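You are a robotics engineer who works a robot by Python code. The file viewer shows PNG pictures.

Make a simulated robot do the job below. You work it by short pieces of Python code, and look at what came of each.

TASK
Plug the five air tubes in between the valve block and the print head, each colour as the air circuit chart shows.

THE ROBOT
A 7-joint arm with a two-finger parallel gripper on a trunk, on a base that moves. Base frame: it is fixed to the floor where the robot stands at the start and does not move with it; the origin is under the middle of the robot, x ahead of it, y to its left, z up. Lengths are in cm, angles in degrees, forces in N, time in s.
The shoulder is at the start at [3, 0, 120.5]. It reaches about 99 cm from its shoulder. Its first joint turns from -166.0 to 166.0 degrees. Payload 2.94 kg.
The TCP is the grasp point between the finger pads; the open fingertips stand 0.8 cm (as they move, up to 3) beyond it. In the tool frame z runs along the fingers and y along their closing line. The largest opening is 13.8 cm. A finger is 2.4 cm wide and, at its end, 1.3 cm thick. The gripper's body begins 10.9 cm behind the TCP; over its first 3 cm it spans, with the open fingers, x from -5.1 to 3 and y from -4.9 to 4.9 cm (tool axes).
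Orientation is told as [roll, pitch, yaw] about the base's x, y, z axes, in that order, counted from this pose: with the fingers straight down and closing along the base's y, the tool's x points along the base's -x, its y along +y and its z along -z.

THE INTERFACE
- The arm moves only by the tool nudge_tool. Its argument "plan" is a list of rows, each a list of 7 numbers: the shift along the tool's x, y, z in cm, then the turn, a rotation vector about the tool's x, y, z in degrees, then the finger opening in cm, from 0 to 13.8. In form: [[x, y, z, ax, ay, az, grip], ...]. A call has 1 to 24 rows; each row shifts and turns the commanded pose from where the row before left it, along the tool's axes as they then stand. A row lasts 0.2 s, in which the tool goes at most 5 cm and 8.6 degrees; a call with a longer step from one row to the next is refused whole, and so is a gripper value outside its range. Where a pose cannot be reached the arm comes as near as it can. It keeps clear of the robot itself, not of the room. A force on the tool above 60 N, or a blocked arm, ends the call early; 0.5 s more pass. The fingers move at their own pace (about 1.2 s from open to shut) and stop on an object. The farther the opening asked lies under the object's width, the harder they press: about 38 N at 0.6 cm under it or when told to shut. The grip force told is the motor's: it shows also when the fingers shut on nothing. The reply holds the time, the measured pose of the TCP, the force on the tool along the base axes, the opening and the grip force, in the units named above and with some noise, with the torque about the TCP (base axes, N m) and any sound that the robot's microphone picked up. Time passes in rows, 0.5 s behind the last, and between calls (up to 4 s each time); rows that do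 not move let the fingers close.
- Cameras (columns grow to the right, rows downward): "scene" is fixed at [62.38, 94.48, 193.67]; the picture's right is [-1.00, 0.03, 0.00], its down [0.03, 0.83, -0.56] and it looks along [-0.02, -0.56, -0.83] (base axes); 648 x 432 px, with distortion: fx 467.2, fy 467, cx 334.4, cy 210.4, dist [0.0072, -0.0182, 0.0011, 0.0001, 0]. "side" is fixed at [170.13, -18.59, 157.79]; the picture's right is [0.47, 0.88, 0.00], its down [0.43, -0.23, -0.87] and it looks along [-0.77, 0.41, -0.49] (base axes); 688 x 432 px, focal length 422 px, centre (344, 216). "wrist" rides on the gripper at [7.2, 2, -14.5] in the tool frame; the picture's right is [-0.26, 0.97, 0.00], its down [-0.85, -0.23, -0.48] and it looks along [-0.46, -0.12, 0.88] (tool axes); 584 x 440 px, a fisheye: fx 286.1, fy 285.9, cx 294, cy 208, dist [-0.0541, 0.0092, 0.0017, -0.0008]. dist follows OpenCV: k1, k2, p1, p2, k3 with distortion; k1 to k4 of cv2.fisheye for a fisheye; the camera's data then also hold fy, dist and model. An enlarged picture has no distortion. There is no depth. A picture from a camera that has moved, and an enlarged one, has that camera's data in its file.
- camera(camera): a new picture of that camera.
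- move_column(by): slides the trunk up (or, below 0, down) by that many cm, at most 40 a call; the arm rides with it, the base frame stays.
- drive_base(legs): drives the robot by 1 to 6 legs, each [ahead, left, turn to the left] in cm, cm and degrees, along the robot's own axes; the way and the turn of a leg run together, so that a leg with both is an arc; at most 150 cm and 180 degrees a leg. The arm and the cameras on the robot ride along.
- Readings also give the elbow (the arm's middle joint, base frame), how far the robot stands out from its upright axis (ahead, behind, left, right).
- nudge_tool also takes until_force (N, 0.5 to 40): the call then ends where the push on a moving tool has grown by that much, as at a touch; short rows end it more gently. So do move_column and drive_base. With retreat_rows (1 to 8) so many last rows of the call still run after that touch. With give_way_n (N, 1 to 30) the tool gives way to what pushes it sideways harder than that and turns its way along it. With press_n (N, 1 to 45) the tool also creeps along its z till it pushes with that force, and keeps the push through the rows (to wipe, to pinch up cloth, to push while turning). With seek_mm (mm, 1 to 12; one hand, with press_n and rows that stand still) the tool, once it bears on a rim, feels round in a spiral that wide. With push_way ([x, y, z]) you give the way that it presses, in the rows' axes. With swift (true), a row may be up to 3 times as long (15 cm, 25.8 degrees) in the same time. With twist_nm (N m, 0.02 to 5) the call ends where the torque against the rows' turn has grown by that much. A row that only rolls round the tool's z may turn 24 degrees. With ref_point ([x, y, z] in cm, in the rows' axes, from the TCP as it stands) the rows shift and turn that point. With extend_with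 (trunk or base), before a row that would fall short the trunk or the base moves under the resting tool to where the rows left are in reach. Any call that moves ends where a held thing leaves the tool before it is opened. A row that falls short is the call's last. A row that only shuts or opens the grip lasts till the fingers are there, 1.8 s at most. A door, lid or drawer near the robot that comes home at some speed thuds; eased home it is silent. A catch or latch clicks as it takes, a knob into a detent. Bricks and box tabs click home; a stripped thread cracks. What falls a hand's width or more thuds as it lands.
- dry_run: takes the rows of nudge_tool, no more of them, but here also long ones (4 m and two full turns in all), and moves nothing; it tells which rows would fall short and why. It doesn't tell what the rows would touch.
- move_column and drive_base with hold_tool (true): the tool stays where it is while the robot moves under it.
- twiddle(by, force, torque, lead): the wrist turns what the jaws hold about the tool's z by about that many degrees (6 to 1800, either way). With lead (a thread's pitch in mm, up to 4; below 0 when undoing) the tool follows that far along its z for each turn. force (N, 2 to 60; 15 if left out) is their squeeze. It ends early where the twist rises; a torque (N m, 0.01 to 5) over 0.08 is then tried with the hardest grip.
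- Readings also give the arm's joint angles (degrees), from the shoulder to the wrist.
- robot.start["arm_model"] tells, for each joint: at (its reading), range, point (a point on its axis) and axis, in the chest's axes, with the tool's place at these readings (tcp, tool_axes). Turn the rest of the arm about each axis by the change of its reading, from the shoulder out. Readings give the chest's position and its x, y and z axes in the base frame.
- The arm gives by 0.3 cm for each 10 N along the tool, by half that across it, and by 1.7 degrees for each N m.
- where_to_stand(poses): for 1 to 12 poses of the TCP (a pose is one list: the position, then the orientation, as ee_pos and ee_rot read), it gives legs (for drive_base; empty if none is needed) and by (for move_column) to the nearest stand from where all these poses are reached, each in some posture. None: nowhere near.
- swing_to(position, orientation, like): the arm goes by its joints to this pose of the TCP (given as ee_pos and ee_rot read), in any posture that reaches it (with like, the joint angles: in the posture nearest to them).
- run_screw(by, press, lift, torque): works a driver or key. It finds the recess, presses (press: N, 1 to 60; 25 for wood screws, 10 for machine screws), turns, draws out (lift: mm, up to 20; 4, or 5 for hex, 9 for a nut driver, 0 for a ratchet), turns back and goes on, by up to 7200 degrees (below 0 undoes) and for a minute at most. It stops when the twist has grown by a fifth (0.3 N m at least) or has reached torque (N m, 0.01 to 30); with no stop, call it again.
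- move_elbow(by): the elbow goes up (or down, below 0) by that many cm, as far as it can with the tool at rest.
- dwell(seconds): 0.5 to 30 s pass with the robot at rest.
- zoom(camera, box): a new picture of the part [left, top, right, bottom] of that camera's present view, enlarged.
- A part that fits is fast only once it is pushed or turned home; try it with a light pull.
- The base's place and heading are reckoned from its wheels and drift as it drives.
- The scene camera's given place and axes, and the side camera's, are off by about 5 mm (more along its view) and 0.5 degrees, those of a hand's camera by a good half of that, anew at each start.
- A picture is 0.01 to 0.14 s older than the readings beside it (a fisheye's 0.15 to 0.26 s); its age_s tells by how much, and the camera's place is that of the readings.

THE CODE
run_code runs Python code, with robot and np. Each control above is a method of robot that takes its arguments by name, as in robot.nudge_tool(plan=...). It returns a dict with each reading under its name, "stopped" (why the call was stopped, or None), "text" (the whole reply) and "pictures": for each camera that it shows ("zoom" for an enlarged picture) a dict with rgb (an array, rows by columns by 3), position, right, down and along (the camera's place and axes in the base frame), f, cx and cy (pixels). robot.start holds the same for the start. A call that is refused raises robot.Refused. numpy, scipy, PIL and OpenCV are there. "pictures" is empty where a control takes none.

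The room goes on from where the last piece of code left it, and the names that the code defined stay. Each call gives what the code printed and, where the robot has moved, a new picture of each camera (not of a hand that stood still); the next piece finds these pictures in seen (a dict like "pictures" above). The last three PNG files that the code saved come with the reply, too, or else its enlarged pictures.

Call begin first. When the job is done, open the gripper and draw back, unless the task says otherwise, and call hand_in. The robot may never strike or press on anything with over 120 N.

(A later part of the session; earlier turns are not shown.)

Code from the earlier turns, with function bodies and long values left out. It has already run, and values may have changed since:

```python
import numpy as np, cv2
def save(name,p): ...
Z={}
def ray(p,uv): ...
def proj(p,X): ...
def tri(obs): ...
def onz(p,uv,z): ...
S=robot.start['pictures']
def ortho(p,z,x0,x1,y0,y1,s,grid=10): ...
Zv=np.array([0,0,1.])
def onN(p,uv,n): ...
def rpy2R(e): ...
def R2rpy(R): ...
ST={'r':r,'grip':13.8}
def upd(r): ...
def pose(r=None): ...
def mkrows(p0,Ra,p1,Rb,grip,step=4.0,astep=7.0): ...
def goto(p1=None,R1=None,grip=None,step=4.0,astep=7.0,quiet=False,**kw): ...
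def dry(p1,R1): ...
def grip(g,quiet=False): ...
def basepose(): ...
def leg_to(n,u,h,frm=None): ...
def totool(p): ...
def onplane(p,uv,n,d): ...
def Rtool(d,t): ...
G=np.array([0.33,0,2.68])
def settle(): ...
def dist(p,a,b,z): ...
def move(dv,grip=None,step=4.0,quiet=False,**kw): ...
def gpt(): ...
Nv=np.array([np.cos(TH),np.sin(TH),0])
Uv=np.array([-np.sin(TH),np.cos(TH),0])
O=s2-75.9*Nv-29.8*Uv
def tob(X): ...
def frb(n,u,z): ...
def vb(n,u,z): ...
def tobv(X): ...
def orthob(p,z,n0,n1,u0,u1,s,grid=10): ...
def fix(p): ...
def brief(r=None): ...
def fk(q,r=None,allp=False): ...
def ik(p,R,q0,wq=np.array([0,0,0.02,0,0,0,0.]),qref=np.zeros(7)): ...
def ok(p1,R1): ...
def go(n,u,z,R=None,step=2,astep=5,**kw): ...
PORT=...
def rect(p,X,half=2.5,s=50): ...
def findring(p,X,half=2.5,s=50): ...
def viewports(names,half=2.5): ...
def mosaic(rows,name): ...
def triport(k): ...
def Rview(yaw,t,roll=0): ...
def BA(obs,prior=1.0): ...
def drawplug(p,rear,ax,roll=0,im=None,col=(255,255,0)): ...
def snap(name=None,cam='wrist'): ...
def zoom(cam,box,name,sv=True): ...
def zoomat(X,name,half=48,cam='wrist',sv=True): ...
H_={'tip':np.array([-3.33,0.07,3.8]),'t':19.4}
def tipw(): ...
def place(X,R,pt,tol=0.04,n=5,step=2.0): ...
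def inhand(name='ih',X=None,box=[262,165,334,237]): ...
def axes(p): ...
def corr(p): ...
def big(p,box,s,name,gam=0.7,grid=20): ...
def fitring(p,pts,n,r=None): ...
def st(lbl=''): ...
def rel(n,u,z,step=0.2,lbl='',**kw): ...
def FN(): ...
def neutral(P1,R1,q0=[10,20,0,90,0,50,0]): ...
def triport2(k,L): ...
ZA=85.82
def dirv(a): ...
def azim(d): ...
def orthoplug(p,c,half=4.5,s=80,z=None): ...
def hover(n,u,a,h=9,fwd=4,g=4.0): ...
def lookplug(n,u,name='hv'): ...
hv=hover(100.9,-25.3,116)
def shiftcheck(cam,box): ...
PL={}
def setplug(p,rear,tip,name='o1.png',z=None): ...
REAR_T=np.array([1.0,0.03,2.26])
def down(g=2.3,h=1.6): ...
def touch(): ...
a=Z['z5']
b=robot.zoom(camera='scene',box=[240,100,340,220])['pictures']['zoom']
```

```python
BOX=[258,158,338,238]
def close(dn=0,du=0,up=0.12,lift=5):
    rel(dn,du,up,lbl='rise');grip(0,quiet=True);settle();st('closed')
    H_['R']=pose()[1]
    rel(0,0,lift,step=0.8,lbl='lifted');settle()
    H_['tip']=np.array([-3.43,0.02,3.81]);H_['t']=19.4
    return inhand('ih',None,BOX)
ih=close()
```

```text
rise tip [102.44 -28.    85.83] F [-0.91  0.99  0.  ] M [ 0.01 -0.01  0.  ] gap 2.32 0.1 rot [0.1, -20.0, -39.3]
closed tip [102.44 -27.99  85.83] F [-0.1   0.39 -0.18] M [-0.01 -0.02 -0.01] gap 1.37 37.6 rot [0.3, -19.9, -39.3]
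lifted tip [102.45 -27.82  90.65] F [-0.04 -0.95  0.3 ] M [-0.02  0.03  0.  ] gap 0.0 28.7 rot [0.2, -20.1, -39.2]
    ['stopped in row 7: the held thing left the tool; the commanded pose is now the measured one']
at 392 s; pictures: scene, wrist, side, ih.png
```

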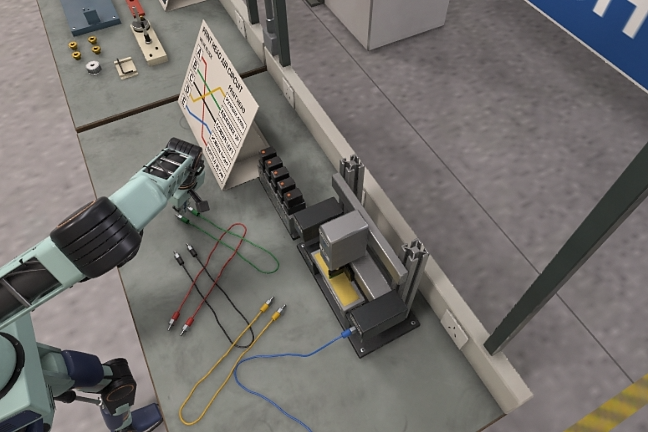

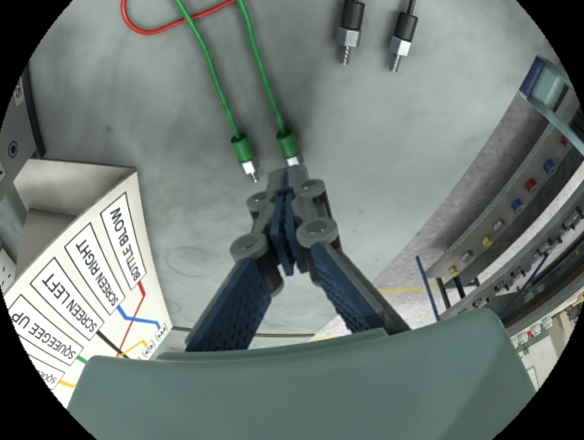

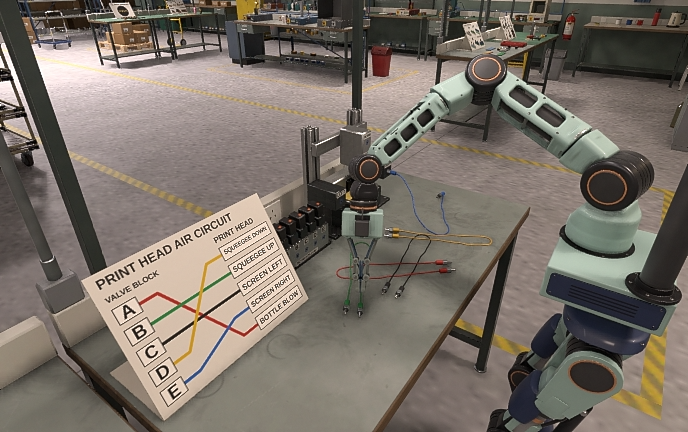

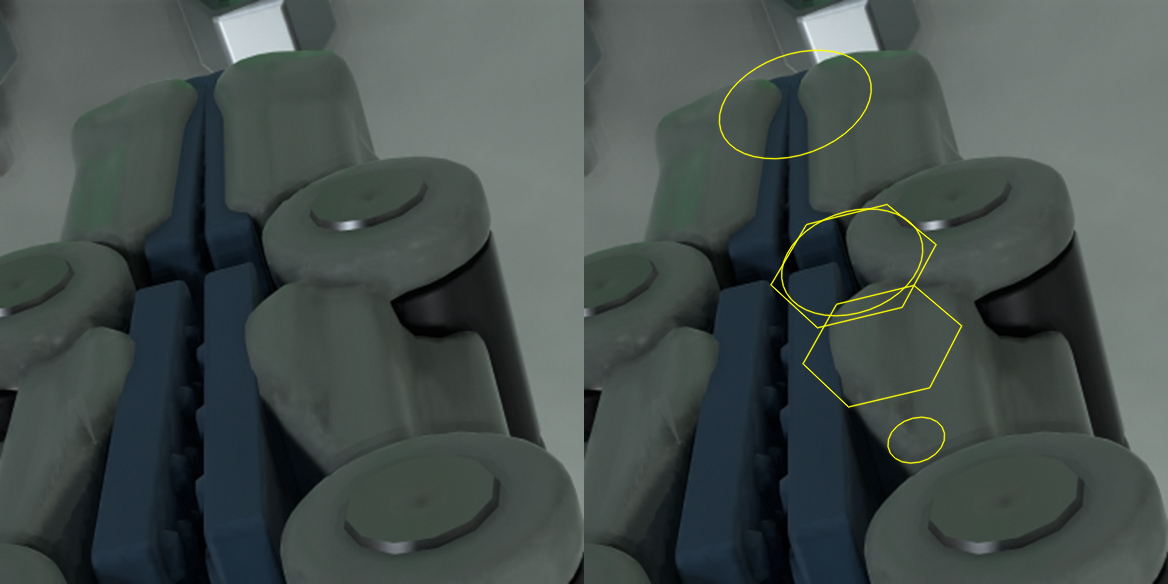

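```python
TT=7
def setT(t):
    global TT,REAR_T
    TT=t;a=np.radians(t);x=0.75;REAR_T=np.array([x,0.03,(2.32-x*np.sin(a))/np.cos(a)])
setT(7)
def hover(n,u,a,h=9,fwd=1,g=4.0):
    R1=Rtool(dirv(a),TT);P1=frb(n,u,ZA+h)+fwd*dirv(a)-R1@G
    assert ok(P1,R1);goto(P1,R1,grip=g,step=3,astep=7);settle()
    return lookplug(n,u)
def down(g=2.3,h=1.6):
    R1=Rtool(PL['d'],TT)
    P1=PL['rear']+[0,0,h]-R1@REAR_T
    assert ok(P1-[0,0,h],R1)
    goto(P1+[0,0,3],R1,grip=g,step=2.5,quiet=True)
    place(PL['rear']+[0,0,h],R1,REAR_T,tol=0.12,n=3,step=1.5)
grip(4,quiet=True)
hv=hover(100.9,-25.3,120)
```

```text
t 394.3 | TCP [101.32 -26.29  97.63] G [101.31 -26.29  94.93] rot [-0.1, -6.9, -39.3] F [0.57 0.1  0.2 ] gap 4.01 0.0 j [3.7, 51.0, 51.5, 95.7, -39.5, 53.2, -58.2]
at 395 s; pictures: scene, wrist, side, hv.png
```

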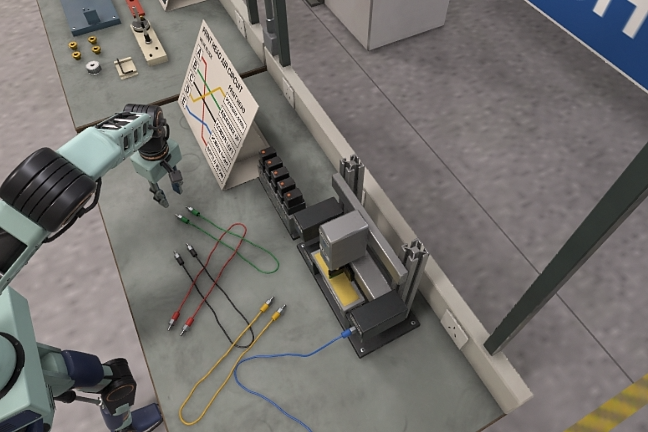

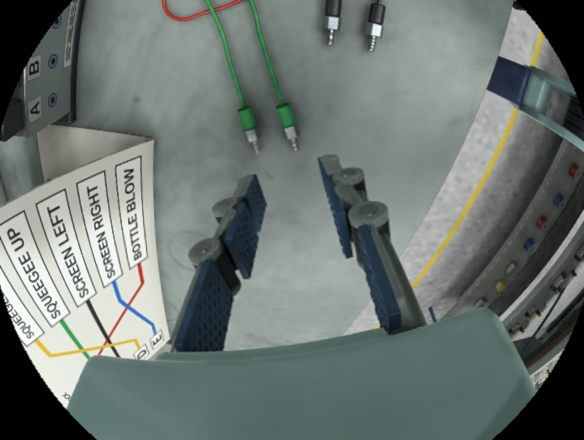

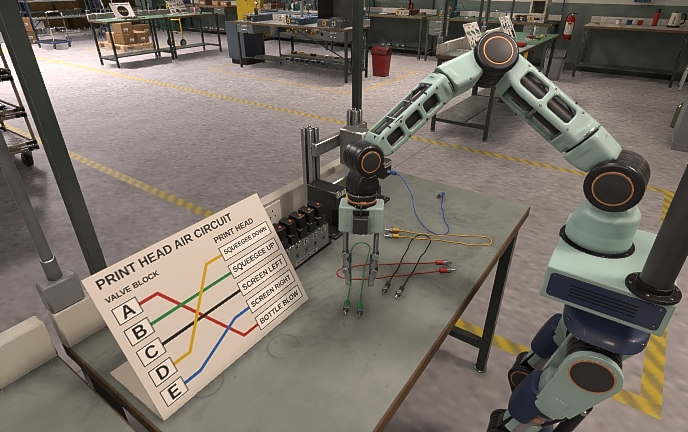

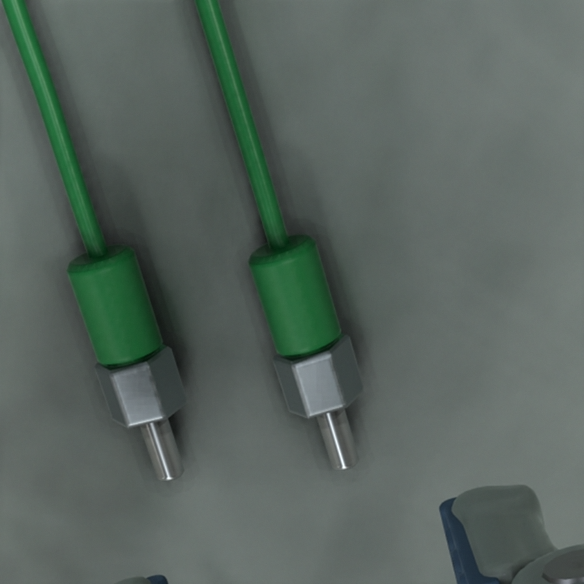

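```python
setplug(hv,(280,248),(344,464),name=None)
down();td=touch()
def close(dn=0,du=0,up=0.04,lift=2):
    rel(dn,du,up,lbl='rise');grip(0,quiet=True);settle();st('closed')
    p,R=pose();ax=R.T@PL['d'];H_['t']=float(np.degrees(np.arctan2(ax[2],-ax[0])))
    t=np.radians(H_['t']);H_['tip']=REAR_T+4.67*np.array([-np.cos(t),0,np.sin(t)])
    inhand('ih0',None,BOX)
    rel(0,0,lift,step=0.4,lbl='lifted');settle()
    print(H_)
    return inhand('ih',None,BOX)
ih=close()
```

```text
rear [100.21 -24.03  85.82] az 120.42774662684667 len 4.615657728853801
placed [100.14 -24.05  87.36] err [-0.08 -0.01 -0.06] ang [0.04 0.14 0.36] F [-0.08 -0.21 -0.1 ] j [2.5, 58.0, 45.4, 95.8, -44.5, 46.0, -59.3]
touch tip [102.43 -27.65  84.62] F [ 0.12 -0.26  0.2 ] M [-0.02  0.02  0.02] gap 2.31 0.0 rot [-0.1, -6.9, -38.3]
    ["stopped in row 14: the force on the tool changed by as much as was asked; the commanded pose now lies on the row's line, as far along as the tool got"]
rear pt at [100.12 -24.05  85.7 ] plug [100.21 -24.03  85.82]
in tool [0.62 0.05 2.16] [-0.99 -0.01  0.12]
rise tip [102.34 -27.8   84.65] F [-0.95  0.04  1.  ] M [-0.01  0.01  0.01] gap 2.31 0.2 rot [-0.1, -6.9, -38.3]
closed tip [102.35 -27.76  84.65] F [-0.36 -0.1  -0.34] M [0.04 0.01 0.02] gap 1.34 38.0 rot [-0.1, -6.9, -38.3]
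lifted tip [102.44 -28.01  87.82] F [0.49 0.45 0.2 ] M [-0.01 -0.02  0.  ] gap 1.34 37.8 rot [-0.1, -6.9, -38.3]
{'tip': array([-3.89,  0.03,  2.81]), 't': 6.90063459902701, 'R': array([[-0.73,  0.63,  0.27],
       [ 0.6 ,  0.77, -0.21],
       [-0.34,  0.  , -0.94]])}
at 406 s; pictures: scene, wrist, side, td.png, ih0.png, ih.png
```

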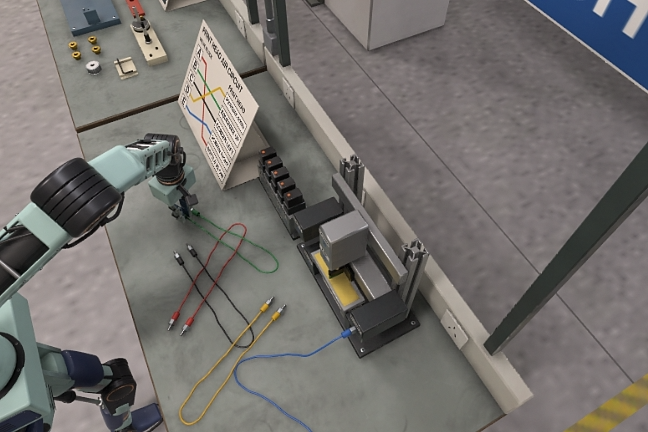

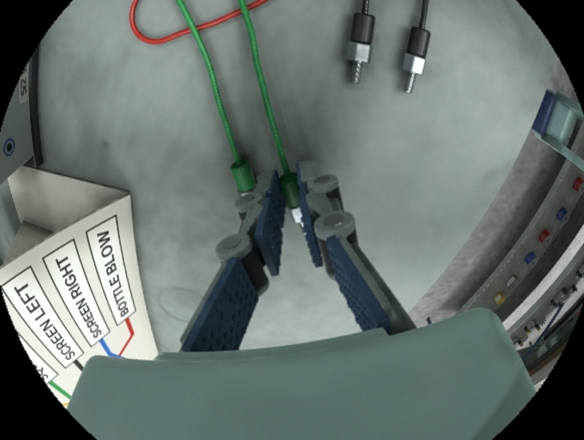

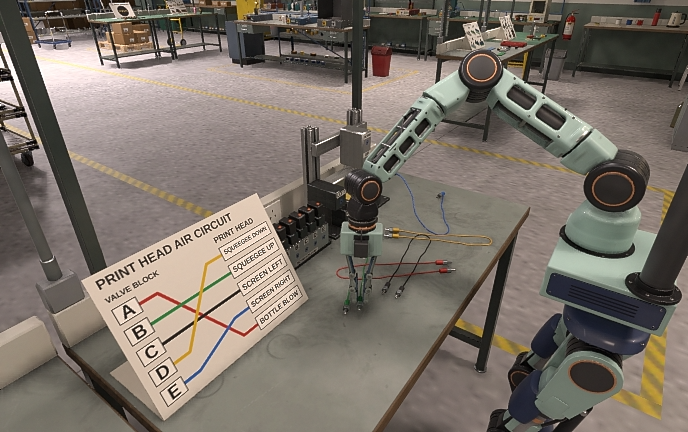

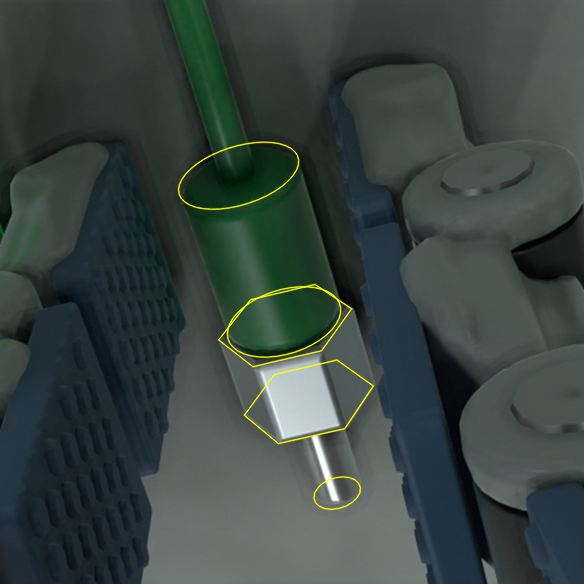

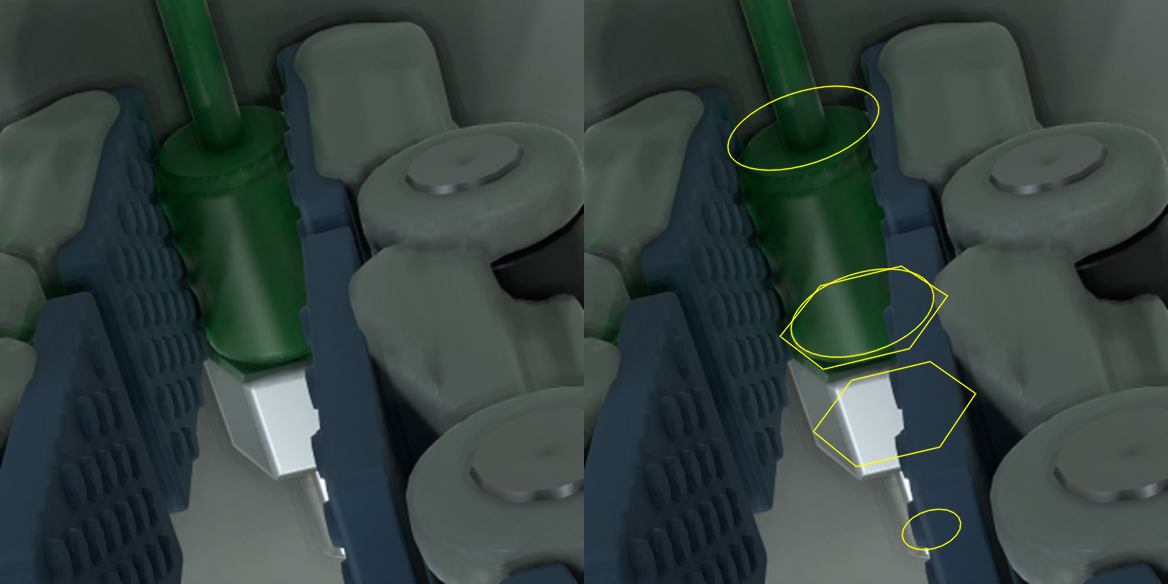

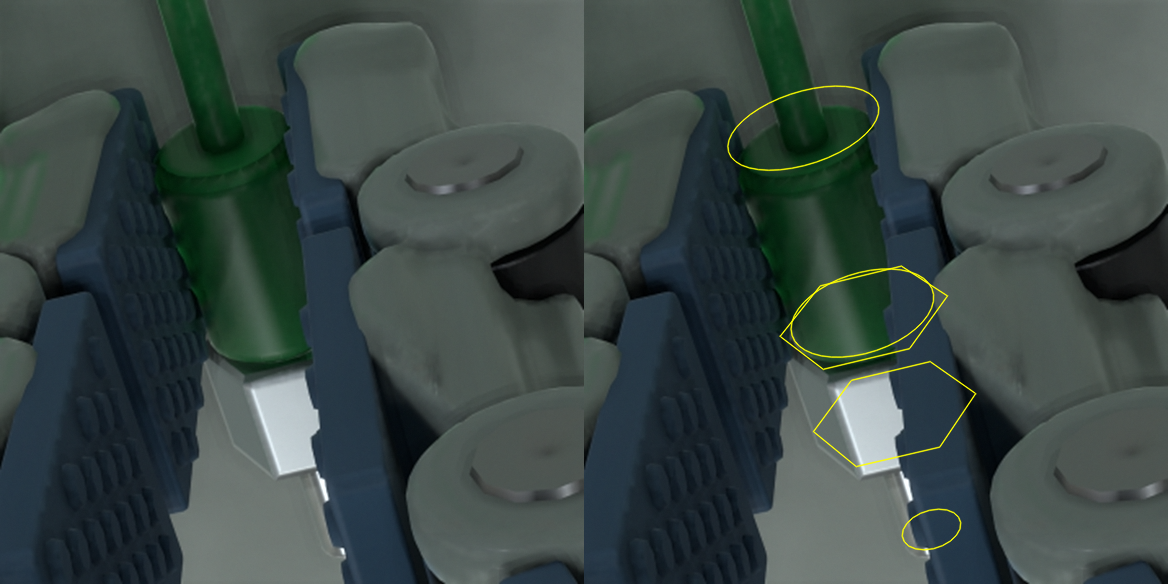

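```python
def setinhand(p,uv,depth=2.28,t=None):
    if t is not None: H_['t']=t
    q=totool(p);t=np.radians(H_['t']);ax=np.array([-np.cos(t),0,np.sin(t)])
    r=onplane(q,uv,[np.sin(t),0,np.cos(t)],depth);H_['tip']=r+4.67*ax;H_['tip'][1]=0.5*r[1];print('rear',r,'tip',H_['tip'])
from scipy.ndimage import map_coordinates
def ringfit(p,X,half=1.8,s=60,rng=0.6):
    im=rect(p,X,half,s);f=cv2.GaussianBlur(im.astype(np.float32),(0,0),1.0)
    bl=(f[...,2]-f[...,0])/(f.sum(2)+20)
    a=np.linspace(0,2*np.pi,90,endpoint=False);ca,sa=np.cos(a),np.sin(a)
    def score(du,dz):
        def v(r): return map_coordinates(bl,[(half-dz[...,None]-r*sa)*s-0.5,(half+du[...,None]+r*ca)*s-0.5],order=1,mode='nearest')
        e1=v(0.71)-v(0.81);e2=v(0.59)-v(0.48)
        return np.sqrt(np.clip(e1,0,0.2)*np.clip(e2,0,0.2)).sum(-1)
    g=np.arange(-rng,rng+1e-6,0.015);DU,DZ=np.meshgrid(g,g);sc_=score(DU,DZ);m=sc_>0.9*sc_.max()
    du,dz=(DU[m]*sc_[m]).sum()/sc_[m].sum(),(DZ[m]*sc_[m]).sum()/sc_[m].sum()
    im=im.copy();c=(int(((half+du)*s-0.5)*16),int(((half-dz)*s-0.5)*16))
    for r in(0.76,0.53): cv2.circle(im,c,int(r*s*16),(255,0,0),1,cv2.LINE_AA,4)
    return X+du*Uv+dz*Zv,float(sc_.max()),im
def measure(k,others=()):
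    X=PORT[k];out=[];ims=[]
    for kk in (k,)+tuple(others):
        p=zoomat(PORT[kk],'pz',40,sv=False);Y,s_,im=ringfit(p,PORT[kk]);ims.append(im)
        tip=p['tcp']+p['R']@H_['tip'];e=tobv(X+(Y-PORT[kk])-tip);out.append((e,s_));print(kk,'ring off',tobv(Y-PORT[kk]),'score',round(s_,1),'-> need',e)
    save('ring.png',cv2.resize(np.hstack(ims),None,fx=1.5,fy=1.5));return out
def approach(k,above=6,gap=1.0,out=3):
    X=PORT[k];Ri=Rtool(-Nv,H_['t'])
    P1=X+out*Nv+above*Zv-Ri@H_['tip'];assert ok(P1,Ri)
    r=goto(P1,Ri,step=2,astep=5,quiet=True)
    if r['stopped']: return False
    assert ok(X-1.7*Nv-Ri@H_['tip'],Ri)
    r=goto(X+(gap+1)*Nv-Ri@H_['tip'],Ri,step=1,quiet=True,until_force=6)
    if r['stopped']: return False
    place(X+gap*Nv,Ri,H_['tip'],tol=0.12,n=3,step=0.5);return True
BOX=[256,160,346,250]
setinhand(ih,(223,141))
rel(0,0,7,step=1.5)
goto(frb(93,-21,100),Rtool(dirv(40),7),step=2,astep=5)
if approach('B'):
    m=measure('B',('A','C','D'));inhand('ih',PORT['B'],BOX)
```

```text
rear [0.63 0.03 2.22] tip [-4.01  0.02  2.78]
 tip [102.48 -28.14  94.65] F [ 0.34  0.62 -0.6 ] M [-0.03 -0.01 -0.03] gap 1.34 37.1 rot [0.0, -6.9, -38.3]
t 411.1 | TCP [ 93.21 -20.88 100.06] G [ 93.2  -20.89  97.36] rot [0.0, -7.2, -119.2] F [ 0.55  0.32 -0.7 ] gap 1.34 38.0 j [-3.9, 41.5, 29.8, 92.2, -25.0, 45.8, 4.1]
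placed [ 78.2  -21.07  89.56] err [ 0.05  0.03 -0.04] ang [ 0.1  -0.1  -0.11] F [-0.07  0.09 -0.04] j [-14.0, 61.1, 16.8, 64.2, -22.4, 51.5, 36.1]
B ring off [-0.   -0.12  0.24] score 6.8 -> need [-1.03 -0.14  0.28]
A ring off [ 0.   -0.04  0.24] score 12.5 -> need [-1.03 -0.06  0.28]
C ring off [ 0.   -0.21 -0.45] score 0.5 -> need [-1.03 -0.23 -0.41]
D ring off [-0.   -0.19  0.19] score 14.1 -> need [-1.03 -0.21  0.22]
at 419 s; pictures: scene, wrist, side, ring.png, ih.png
```

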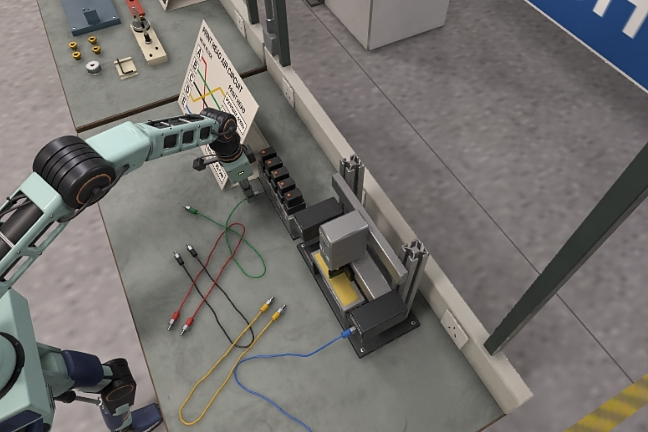

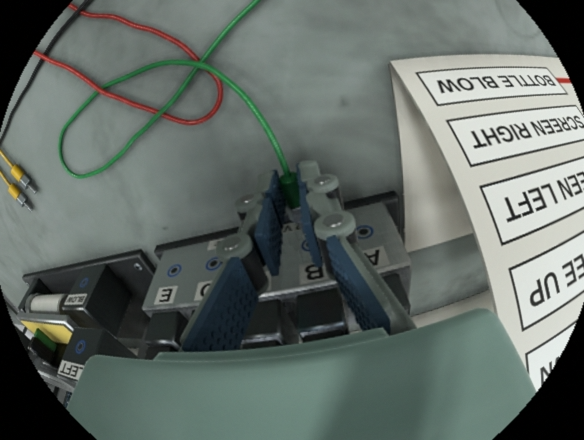

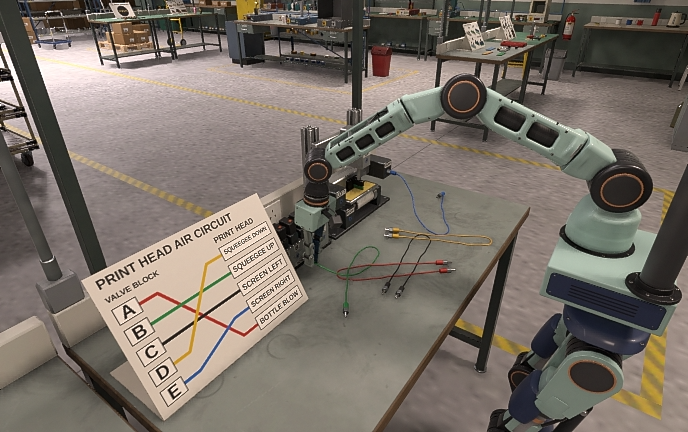

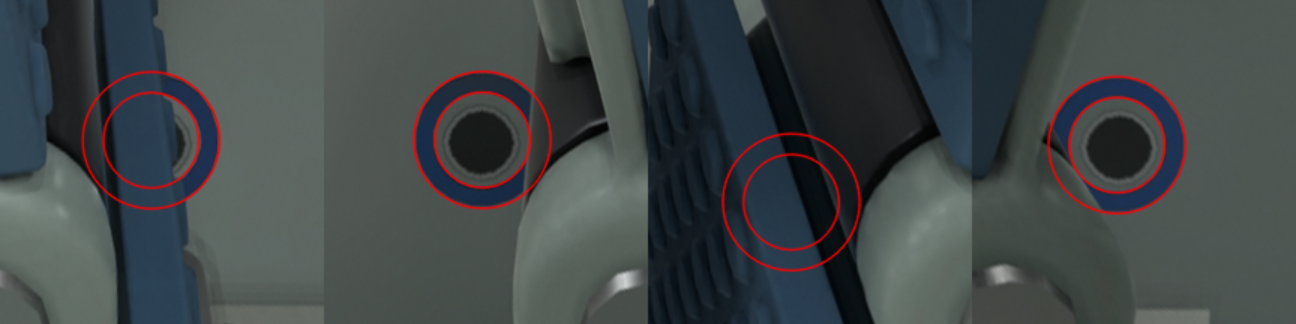

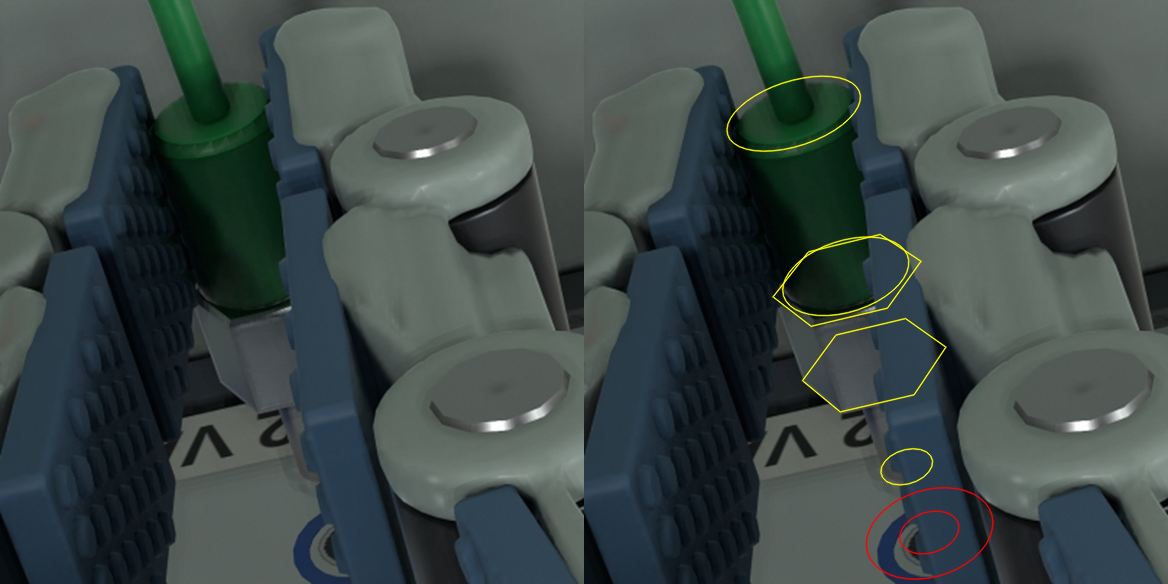

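```python
for k,u in zip('ABCDE',(-25.15,-21.15,-17.15,-13.15,-9.15)): PORT[k]=frb(77.02,u,89.55)
m=measure('B',('A','D','E'))
def Fb(): return tobv(ST['r'].get('mean force',ST['r']['wrist_force']))
def heard(r): return 'snap' in r['text'] or 'click' in r['text']
def insert(k,e):
    # e: offset from tip to the port mouth
    rel(e[0]+0.45,e[1],e[2],step=0.15,lbl='line');settle();st('  ')
    n0=tob(tipw())[0]-0.45
    r=rel(-0.95,0,0,step=0.1,until_force=5,lbl='enter');settle();st('  ')
    depth=n0-tob(tipw())[0];print('depth',round(depth,2))
    return depth,n0,r
e=m[0][0];depth,n0,r=insert('B',e)
inhand('ih',PORT['B'],BOX);zoomat(PORT['B']+Nv,'sd',22,'side')
```

```text
B ring off [ 0.   -0.04  0.15] score 7.0 -> need [-1.16 -0.11  0.13]
A ring off [ 0.   -0.02  0.16] score 13.7 -> need [-1.16 -0.09  0.15]
D ring off [ 0.   -0.04  0.11] score 14.4 -> need [-1.16 -0.12  0.09]
E ring off [-0.   -0.04  0.08] score 18.0 -> need [-1.16 -0.11  0.07]
line tip [ 77.5  -21.11  89.68] F [-0.37 -0.4   0.1 ] M [-0.02 -0.02  0.04] gap 1.34 37.1 rot [-0.1, -6.8, -159.1]
   tip [ 77.51 -21.09  89.67] F [-0.17 -0.36 -0.18] M [-0.02  0.02  0.  ] gap 1.34 37.7 rot [-0.1, -6.8, -159.1]
enter tip [ 76.93 -21.13  89.58] F [ 3.84  1.64 -2.  ] M [-0.01 -0.14  0.01] gap 1.34 38.0 rot [-0.1, -6.3, -159.1]
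   tip [ 76.92 -21.11  89.57] F [ 3.92  0.26 -1.37] M [ 0.01 -0.17 -0.03] gap 1.34 37.6 rot [-0.1, -6.3, -159.1]
depth 0.15
at 423 s; pictures: scene, wrist, side, ring.png, ih.png, sd.png
```

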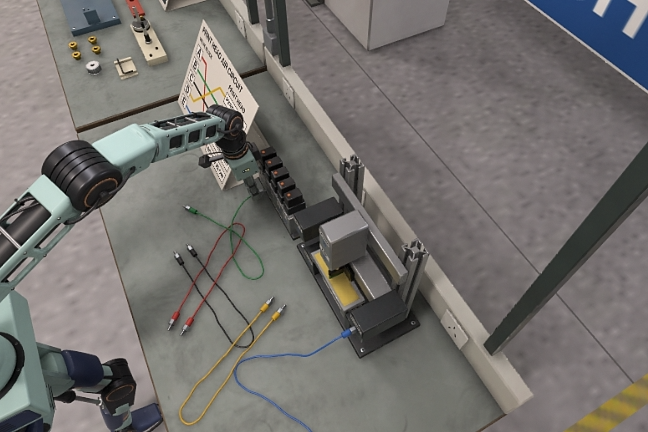

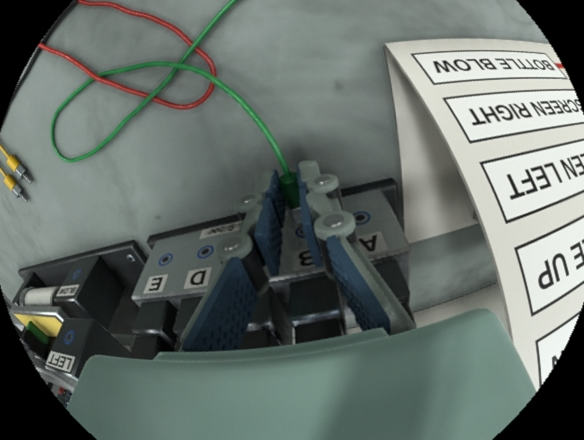

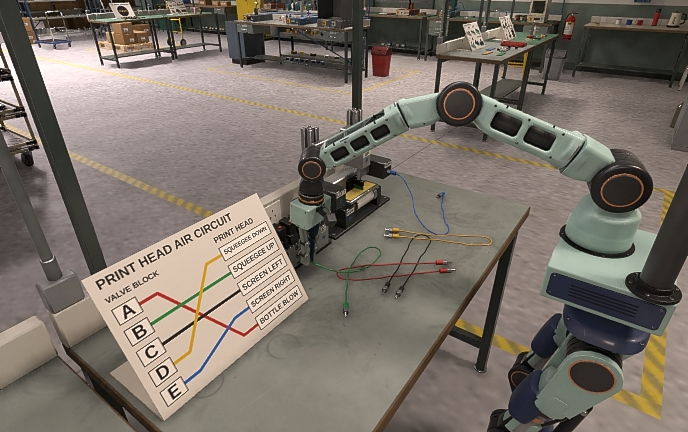

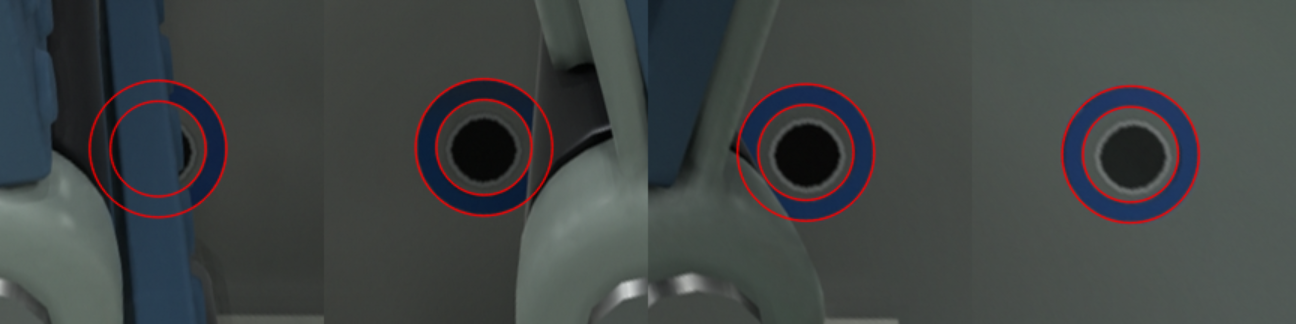

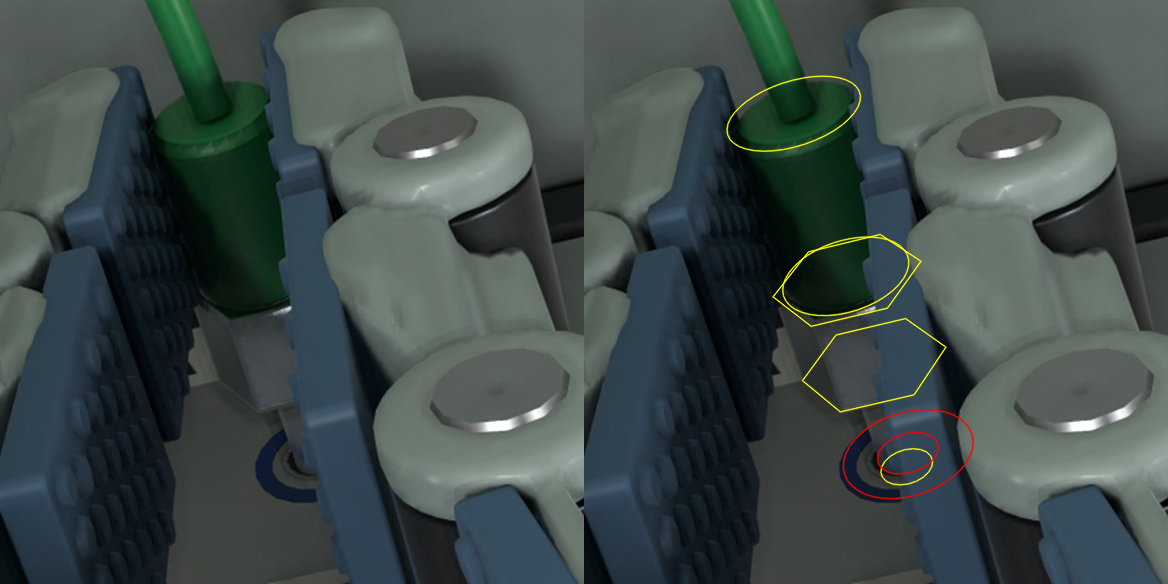

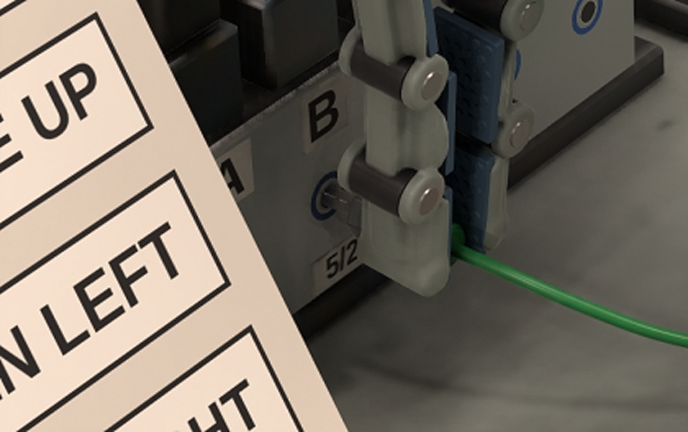

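```python
def pushin(n=8,stepn=0.3,fmax=17):
    snapped=False
    for i in range(n):
        F=Fb()
        r=rel(-stepn,float(np.clip(0.03*F[1],-.08,.08)),float(np.clip(0.04*F[2],-.1,.1)),step=0.1,until_force=12,lbl='push');snapped|=heard(r)
        settle();snapped|=heard(ST['r']);st('    ')
        if snapped or Fb()[0]>fmax or r['stopped']: break
    return snapped
s=pushin(2);
```

```text
push tip [ 76.61 -21.13  89.48] F [ 4.21  0.64 -2.  ] M [ 0.06 -0.13 -0.02] gap 1.34 38.0 rot [-0.1, -6.3, -159.2]
     tip [ 76.61 -21.13  89.48] F [ 3.73  0.75 -1.53] M [ 0.04 -0.17 -0.01] gap 1.34 37.9 rot [0.0, -6.3, -159.2]
push tip [ 76.16 -21.1   89.57] F [ 3.6  1.3 -0.3] M [ 0.03 -0.14 -0.02] gap 1.34 37.4 rot [-0.2, -6.4, -159.2]
     tip [ 76.16 -21.1   89.57] F [ 3.93  0.73 -0.39] M [-0.01 -0.05 -0.04] gap 1.34 37.8 rot [-0.2, -6.5, -159.2]
at 426 s; pictures: scene, wrist, side
```

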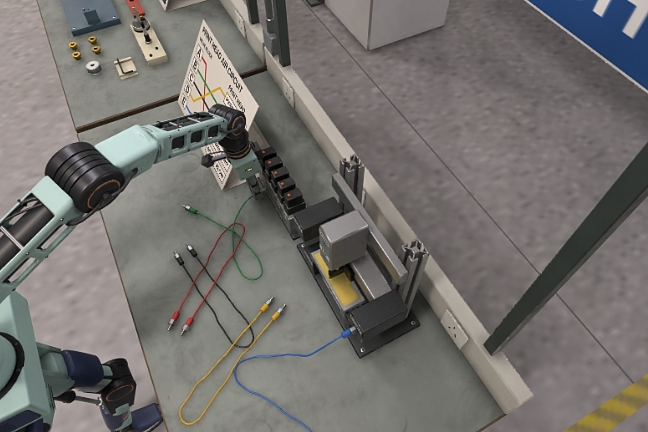

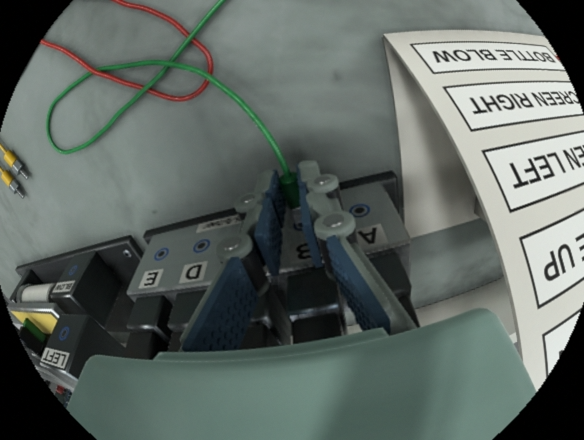

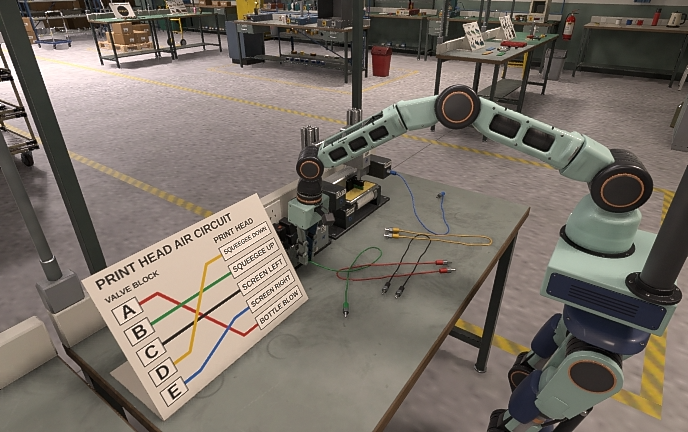

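```python
def seatcheck():
    # bottom it, then pull lightly
    d=max(0.05,(14-Fb()[0])/20)
    rel(-d,0,0,step=0.1,until_force=14,lbl='bottom');settle();st('    ');n1=tob(tipw())[0]
    for i in range(4):
        F=Fb()
        if F[0]<-4: break
        rel(min(0.6,(F[0]+5.5)/22),0,0,step=0.1,lbl='pull');settle();st('    ')
    n2=tob(tipw())[0];okk=Fb()[0]<-4 and n2-n1<0.25
    print('held:',okk,'moved',round(n2-n1,2))
    F=Fb();rel(F[0]/20,0,float(np.clip(0.03*F[2],-.1,.1)),lbl='unload');settle()
    return okk
def release(g=2.3):
    grip(g,quiet=True);settle();st('open')
    rel(0.6,0,3.5,step=0.7,until_force=6,lbl='up')
s=pushin(6);print(s)
if s and seatcheck():
    inhand('ih',PORT['B'],BOX);release();rel(7,2,6,step=2);settle();zoomat(PORT['B']+2*Nv,'sd',22,'side')
```

```text
push tip [ 76.07 -21.13  89.44] F [ 5.98  1.36 -0.7 ] M [ 0.05 -0.16 -0.07] gap 1.34 38.0 rot [-0.2, -6.1, -159.1]
     tip [ 76.07 -21.13  89.45] F [ 5.86  1.58 -0.93] M [ 0.03 -0.16 -0.02] gap 1.34 37.3 rot [-0.2, -6.2, -159.1]
push tip [ 76.03 -21.12  89.5 ] F [10.36  1.61  0.3 ] M [-0.   -0.23 -0.03] gap 1.34 37.8 rot [-0.1, -6.0, -159.1]
     tip [ 76.03 -21.12  89.5 ] F [10.61  0.81  0.71] M [ 0.04 -0.19 -0.06] gap 1.34 37.5 rot [-0.1, -6.0, -159.1]
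push tip [ 75.52 -21.14  89.55] F [ 8.56  0.26 -0.5 ] M [-0.02 -0.19  0.01] gap 1.34 37.9 rot [0.0, -6.1, -159.1]
    ['heard: snap']
     tip [ 75.52 -21.14  89.55] F [8.81 0.64 0.22] M [ 0.04 -0.19 -0.02] gap 1.34 37.7 rot [0.0, -6.1, -159.1]
True
bottom tip [ 75.51 -20.97  89.56] F [14.    1.61  2.  ] M [ 0.03 -0.2  -0.04] gap 1.34 37.5 rot [0.0, -5.9, -159.1]
     tip [ 75.51 -20.97  89.56] F [12.76  0.32  1.32] M [ 0.02 -0.21 -0.02] gap 1.34 38.0 rot [0.0, -5.9, -159.1]
pull tip [ 75.51 -20.96  89.58] F [ 2.61 -0.46 -0.7 ] M [-0.01 -0.12  0.03] gap 1.34 37.8 rot [0.0, -6.5, -159.2]
     tip [ 75.51 -20.96  89.58] F [ 2.21 -0.46 -0.65] M [-0.   -0.09  0.02] gap 1.34 37.6 rot [0.0, -6.6, -159.2]
pull tip [ 75.7  -21.07  89.49] F [-5.17 -1.77 -3.4 ] M [-0.06 -0.04  0.07] gap 1.34 37.6 rot [0.1, -6.8, -159.0]
     tip [ 75.7  -21.06  89.49] F [-4.93 -2.37 -2.96] M [-0.06 -0.03  0.09] gap 1.34 37.7 rot [0.1, -6.8, -159.0]
held: True moved 0.19
unload tip [ 75.7  -21.07  89.49] F [-1.91 -1.63 -1.  ] M [-0.04 -0.02  0.06] gap 1.34 38.2 rot [0.0, -6.7, -159.0]
open tip [ 75.68 -20.93  89.62] F [-0.12  0.38 -0.01] M [-0.03  0.01 -0.01] gap 2.33 0.2 rot [0.0, -6.7, -159.0]
up tip [ 76.27 -21.05  92.97] F [ 0.58  0.96 -1.1 ] M [ 0.02 -0.04  0.02] gap 2.33 0.0 rot [0.0, -6.6, -159.1]
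 tip [ 83.06 -19.17  99.05] F [ 0.47 -0.18  0.  ] M [ 0.03 -0.01 -0.02] gap 2.33 0.0 rot [0.2, -6.9, -159.2]
at 442 s; pictures: scene, wrist, side, ih.png, sd.png
```

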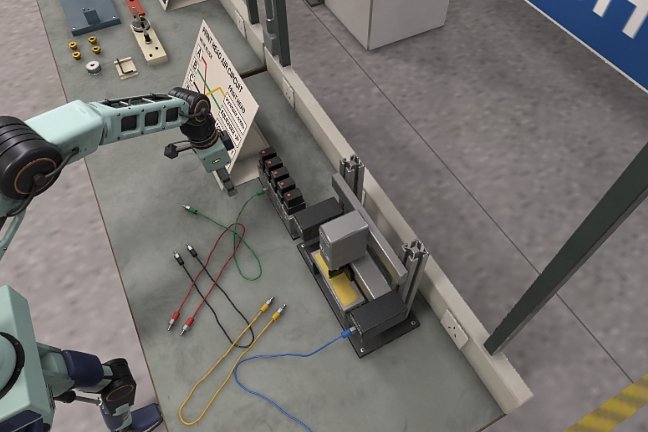

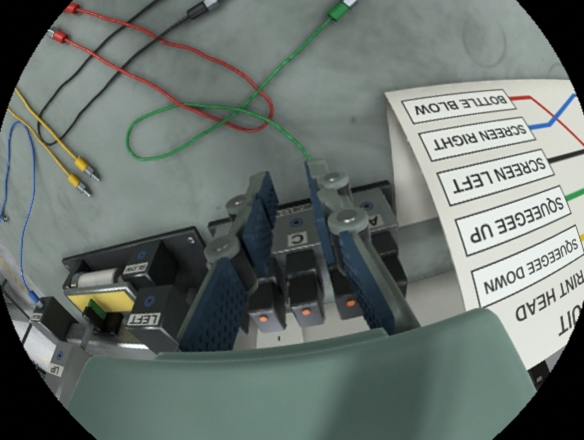

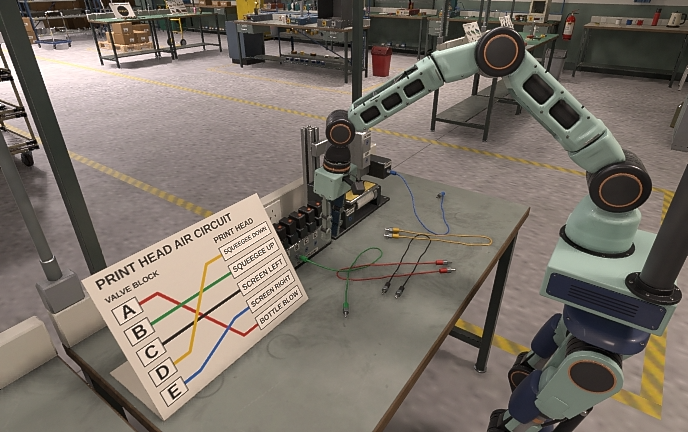

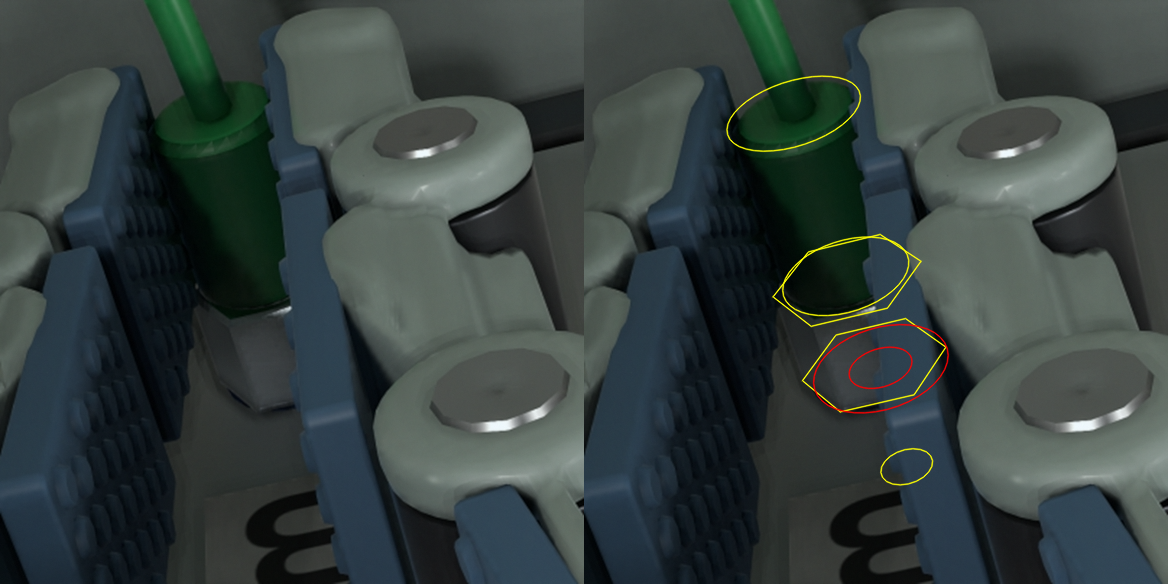

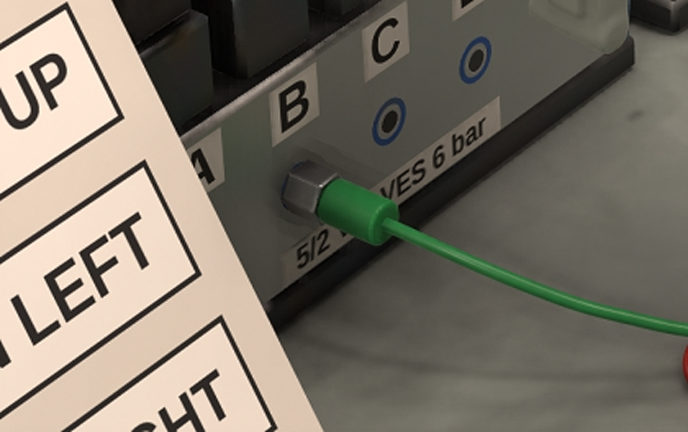

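```python
def overview(name='ov.png'):
    a=snap(cam='scene');b=snap(cam='side')
    save(name,np.vstack([orthob(a,85.6,70,122,-40,56,9,10),orthob(b,85.6,70,122,-40,56,9,10)]))
overview()
goto(frb(95,-22,102),Rtool(dirv(60),7),step=3,quiet=True)
hv=hover(97.2,-26,120)
```

```text
t 446.7 | TCP [ 97.83 -26.94  97.55] G [ 97.85 -26.94  94.85] rot [0.4, -7.2, -38.9] F [ 0.7  -0.69  0.4 ] gap 4.01 0.0 j [1.5, 54.7, 49.9, 87.0, -38.4, 57.3, -63.1]
at 447 s; pictures: scene, wrist, side, ov.png, hv.png
```

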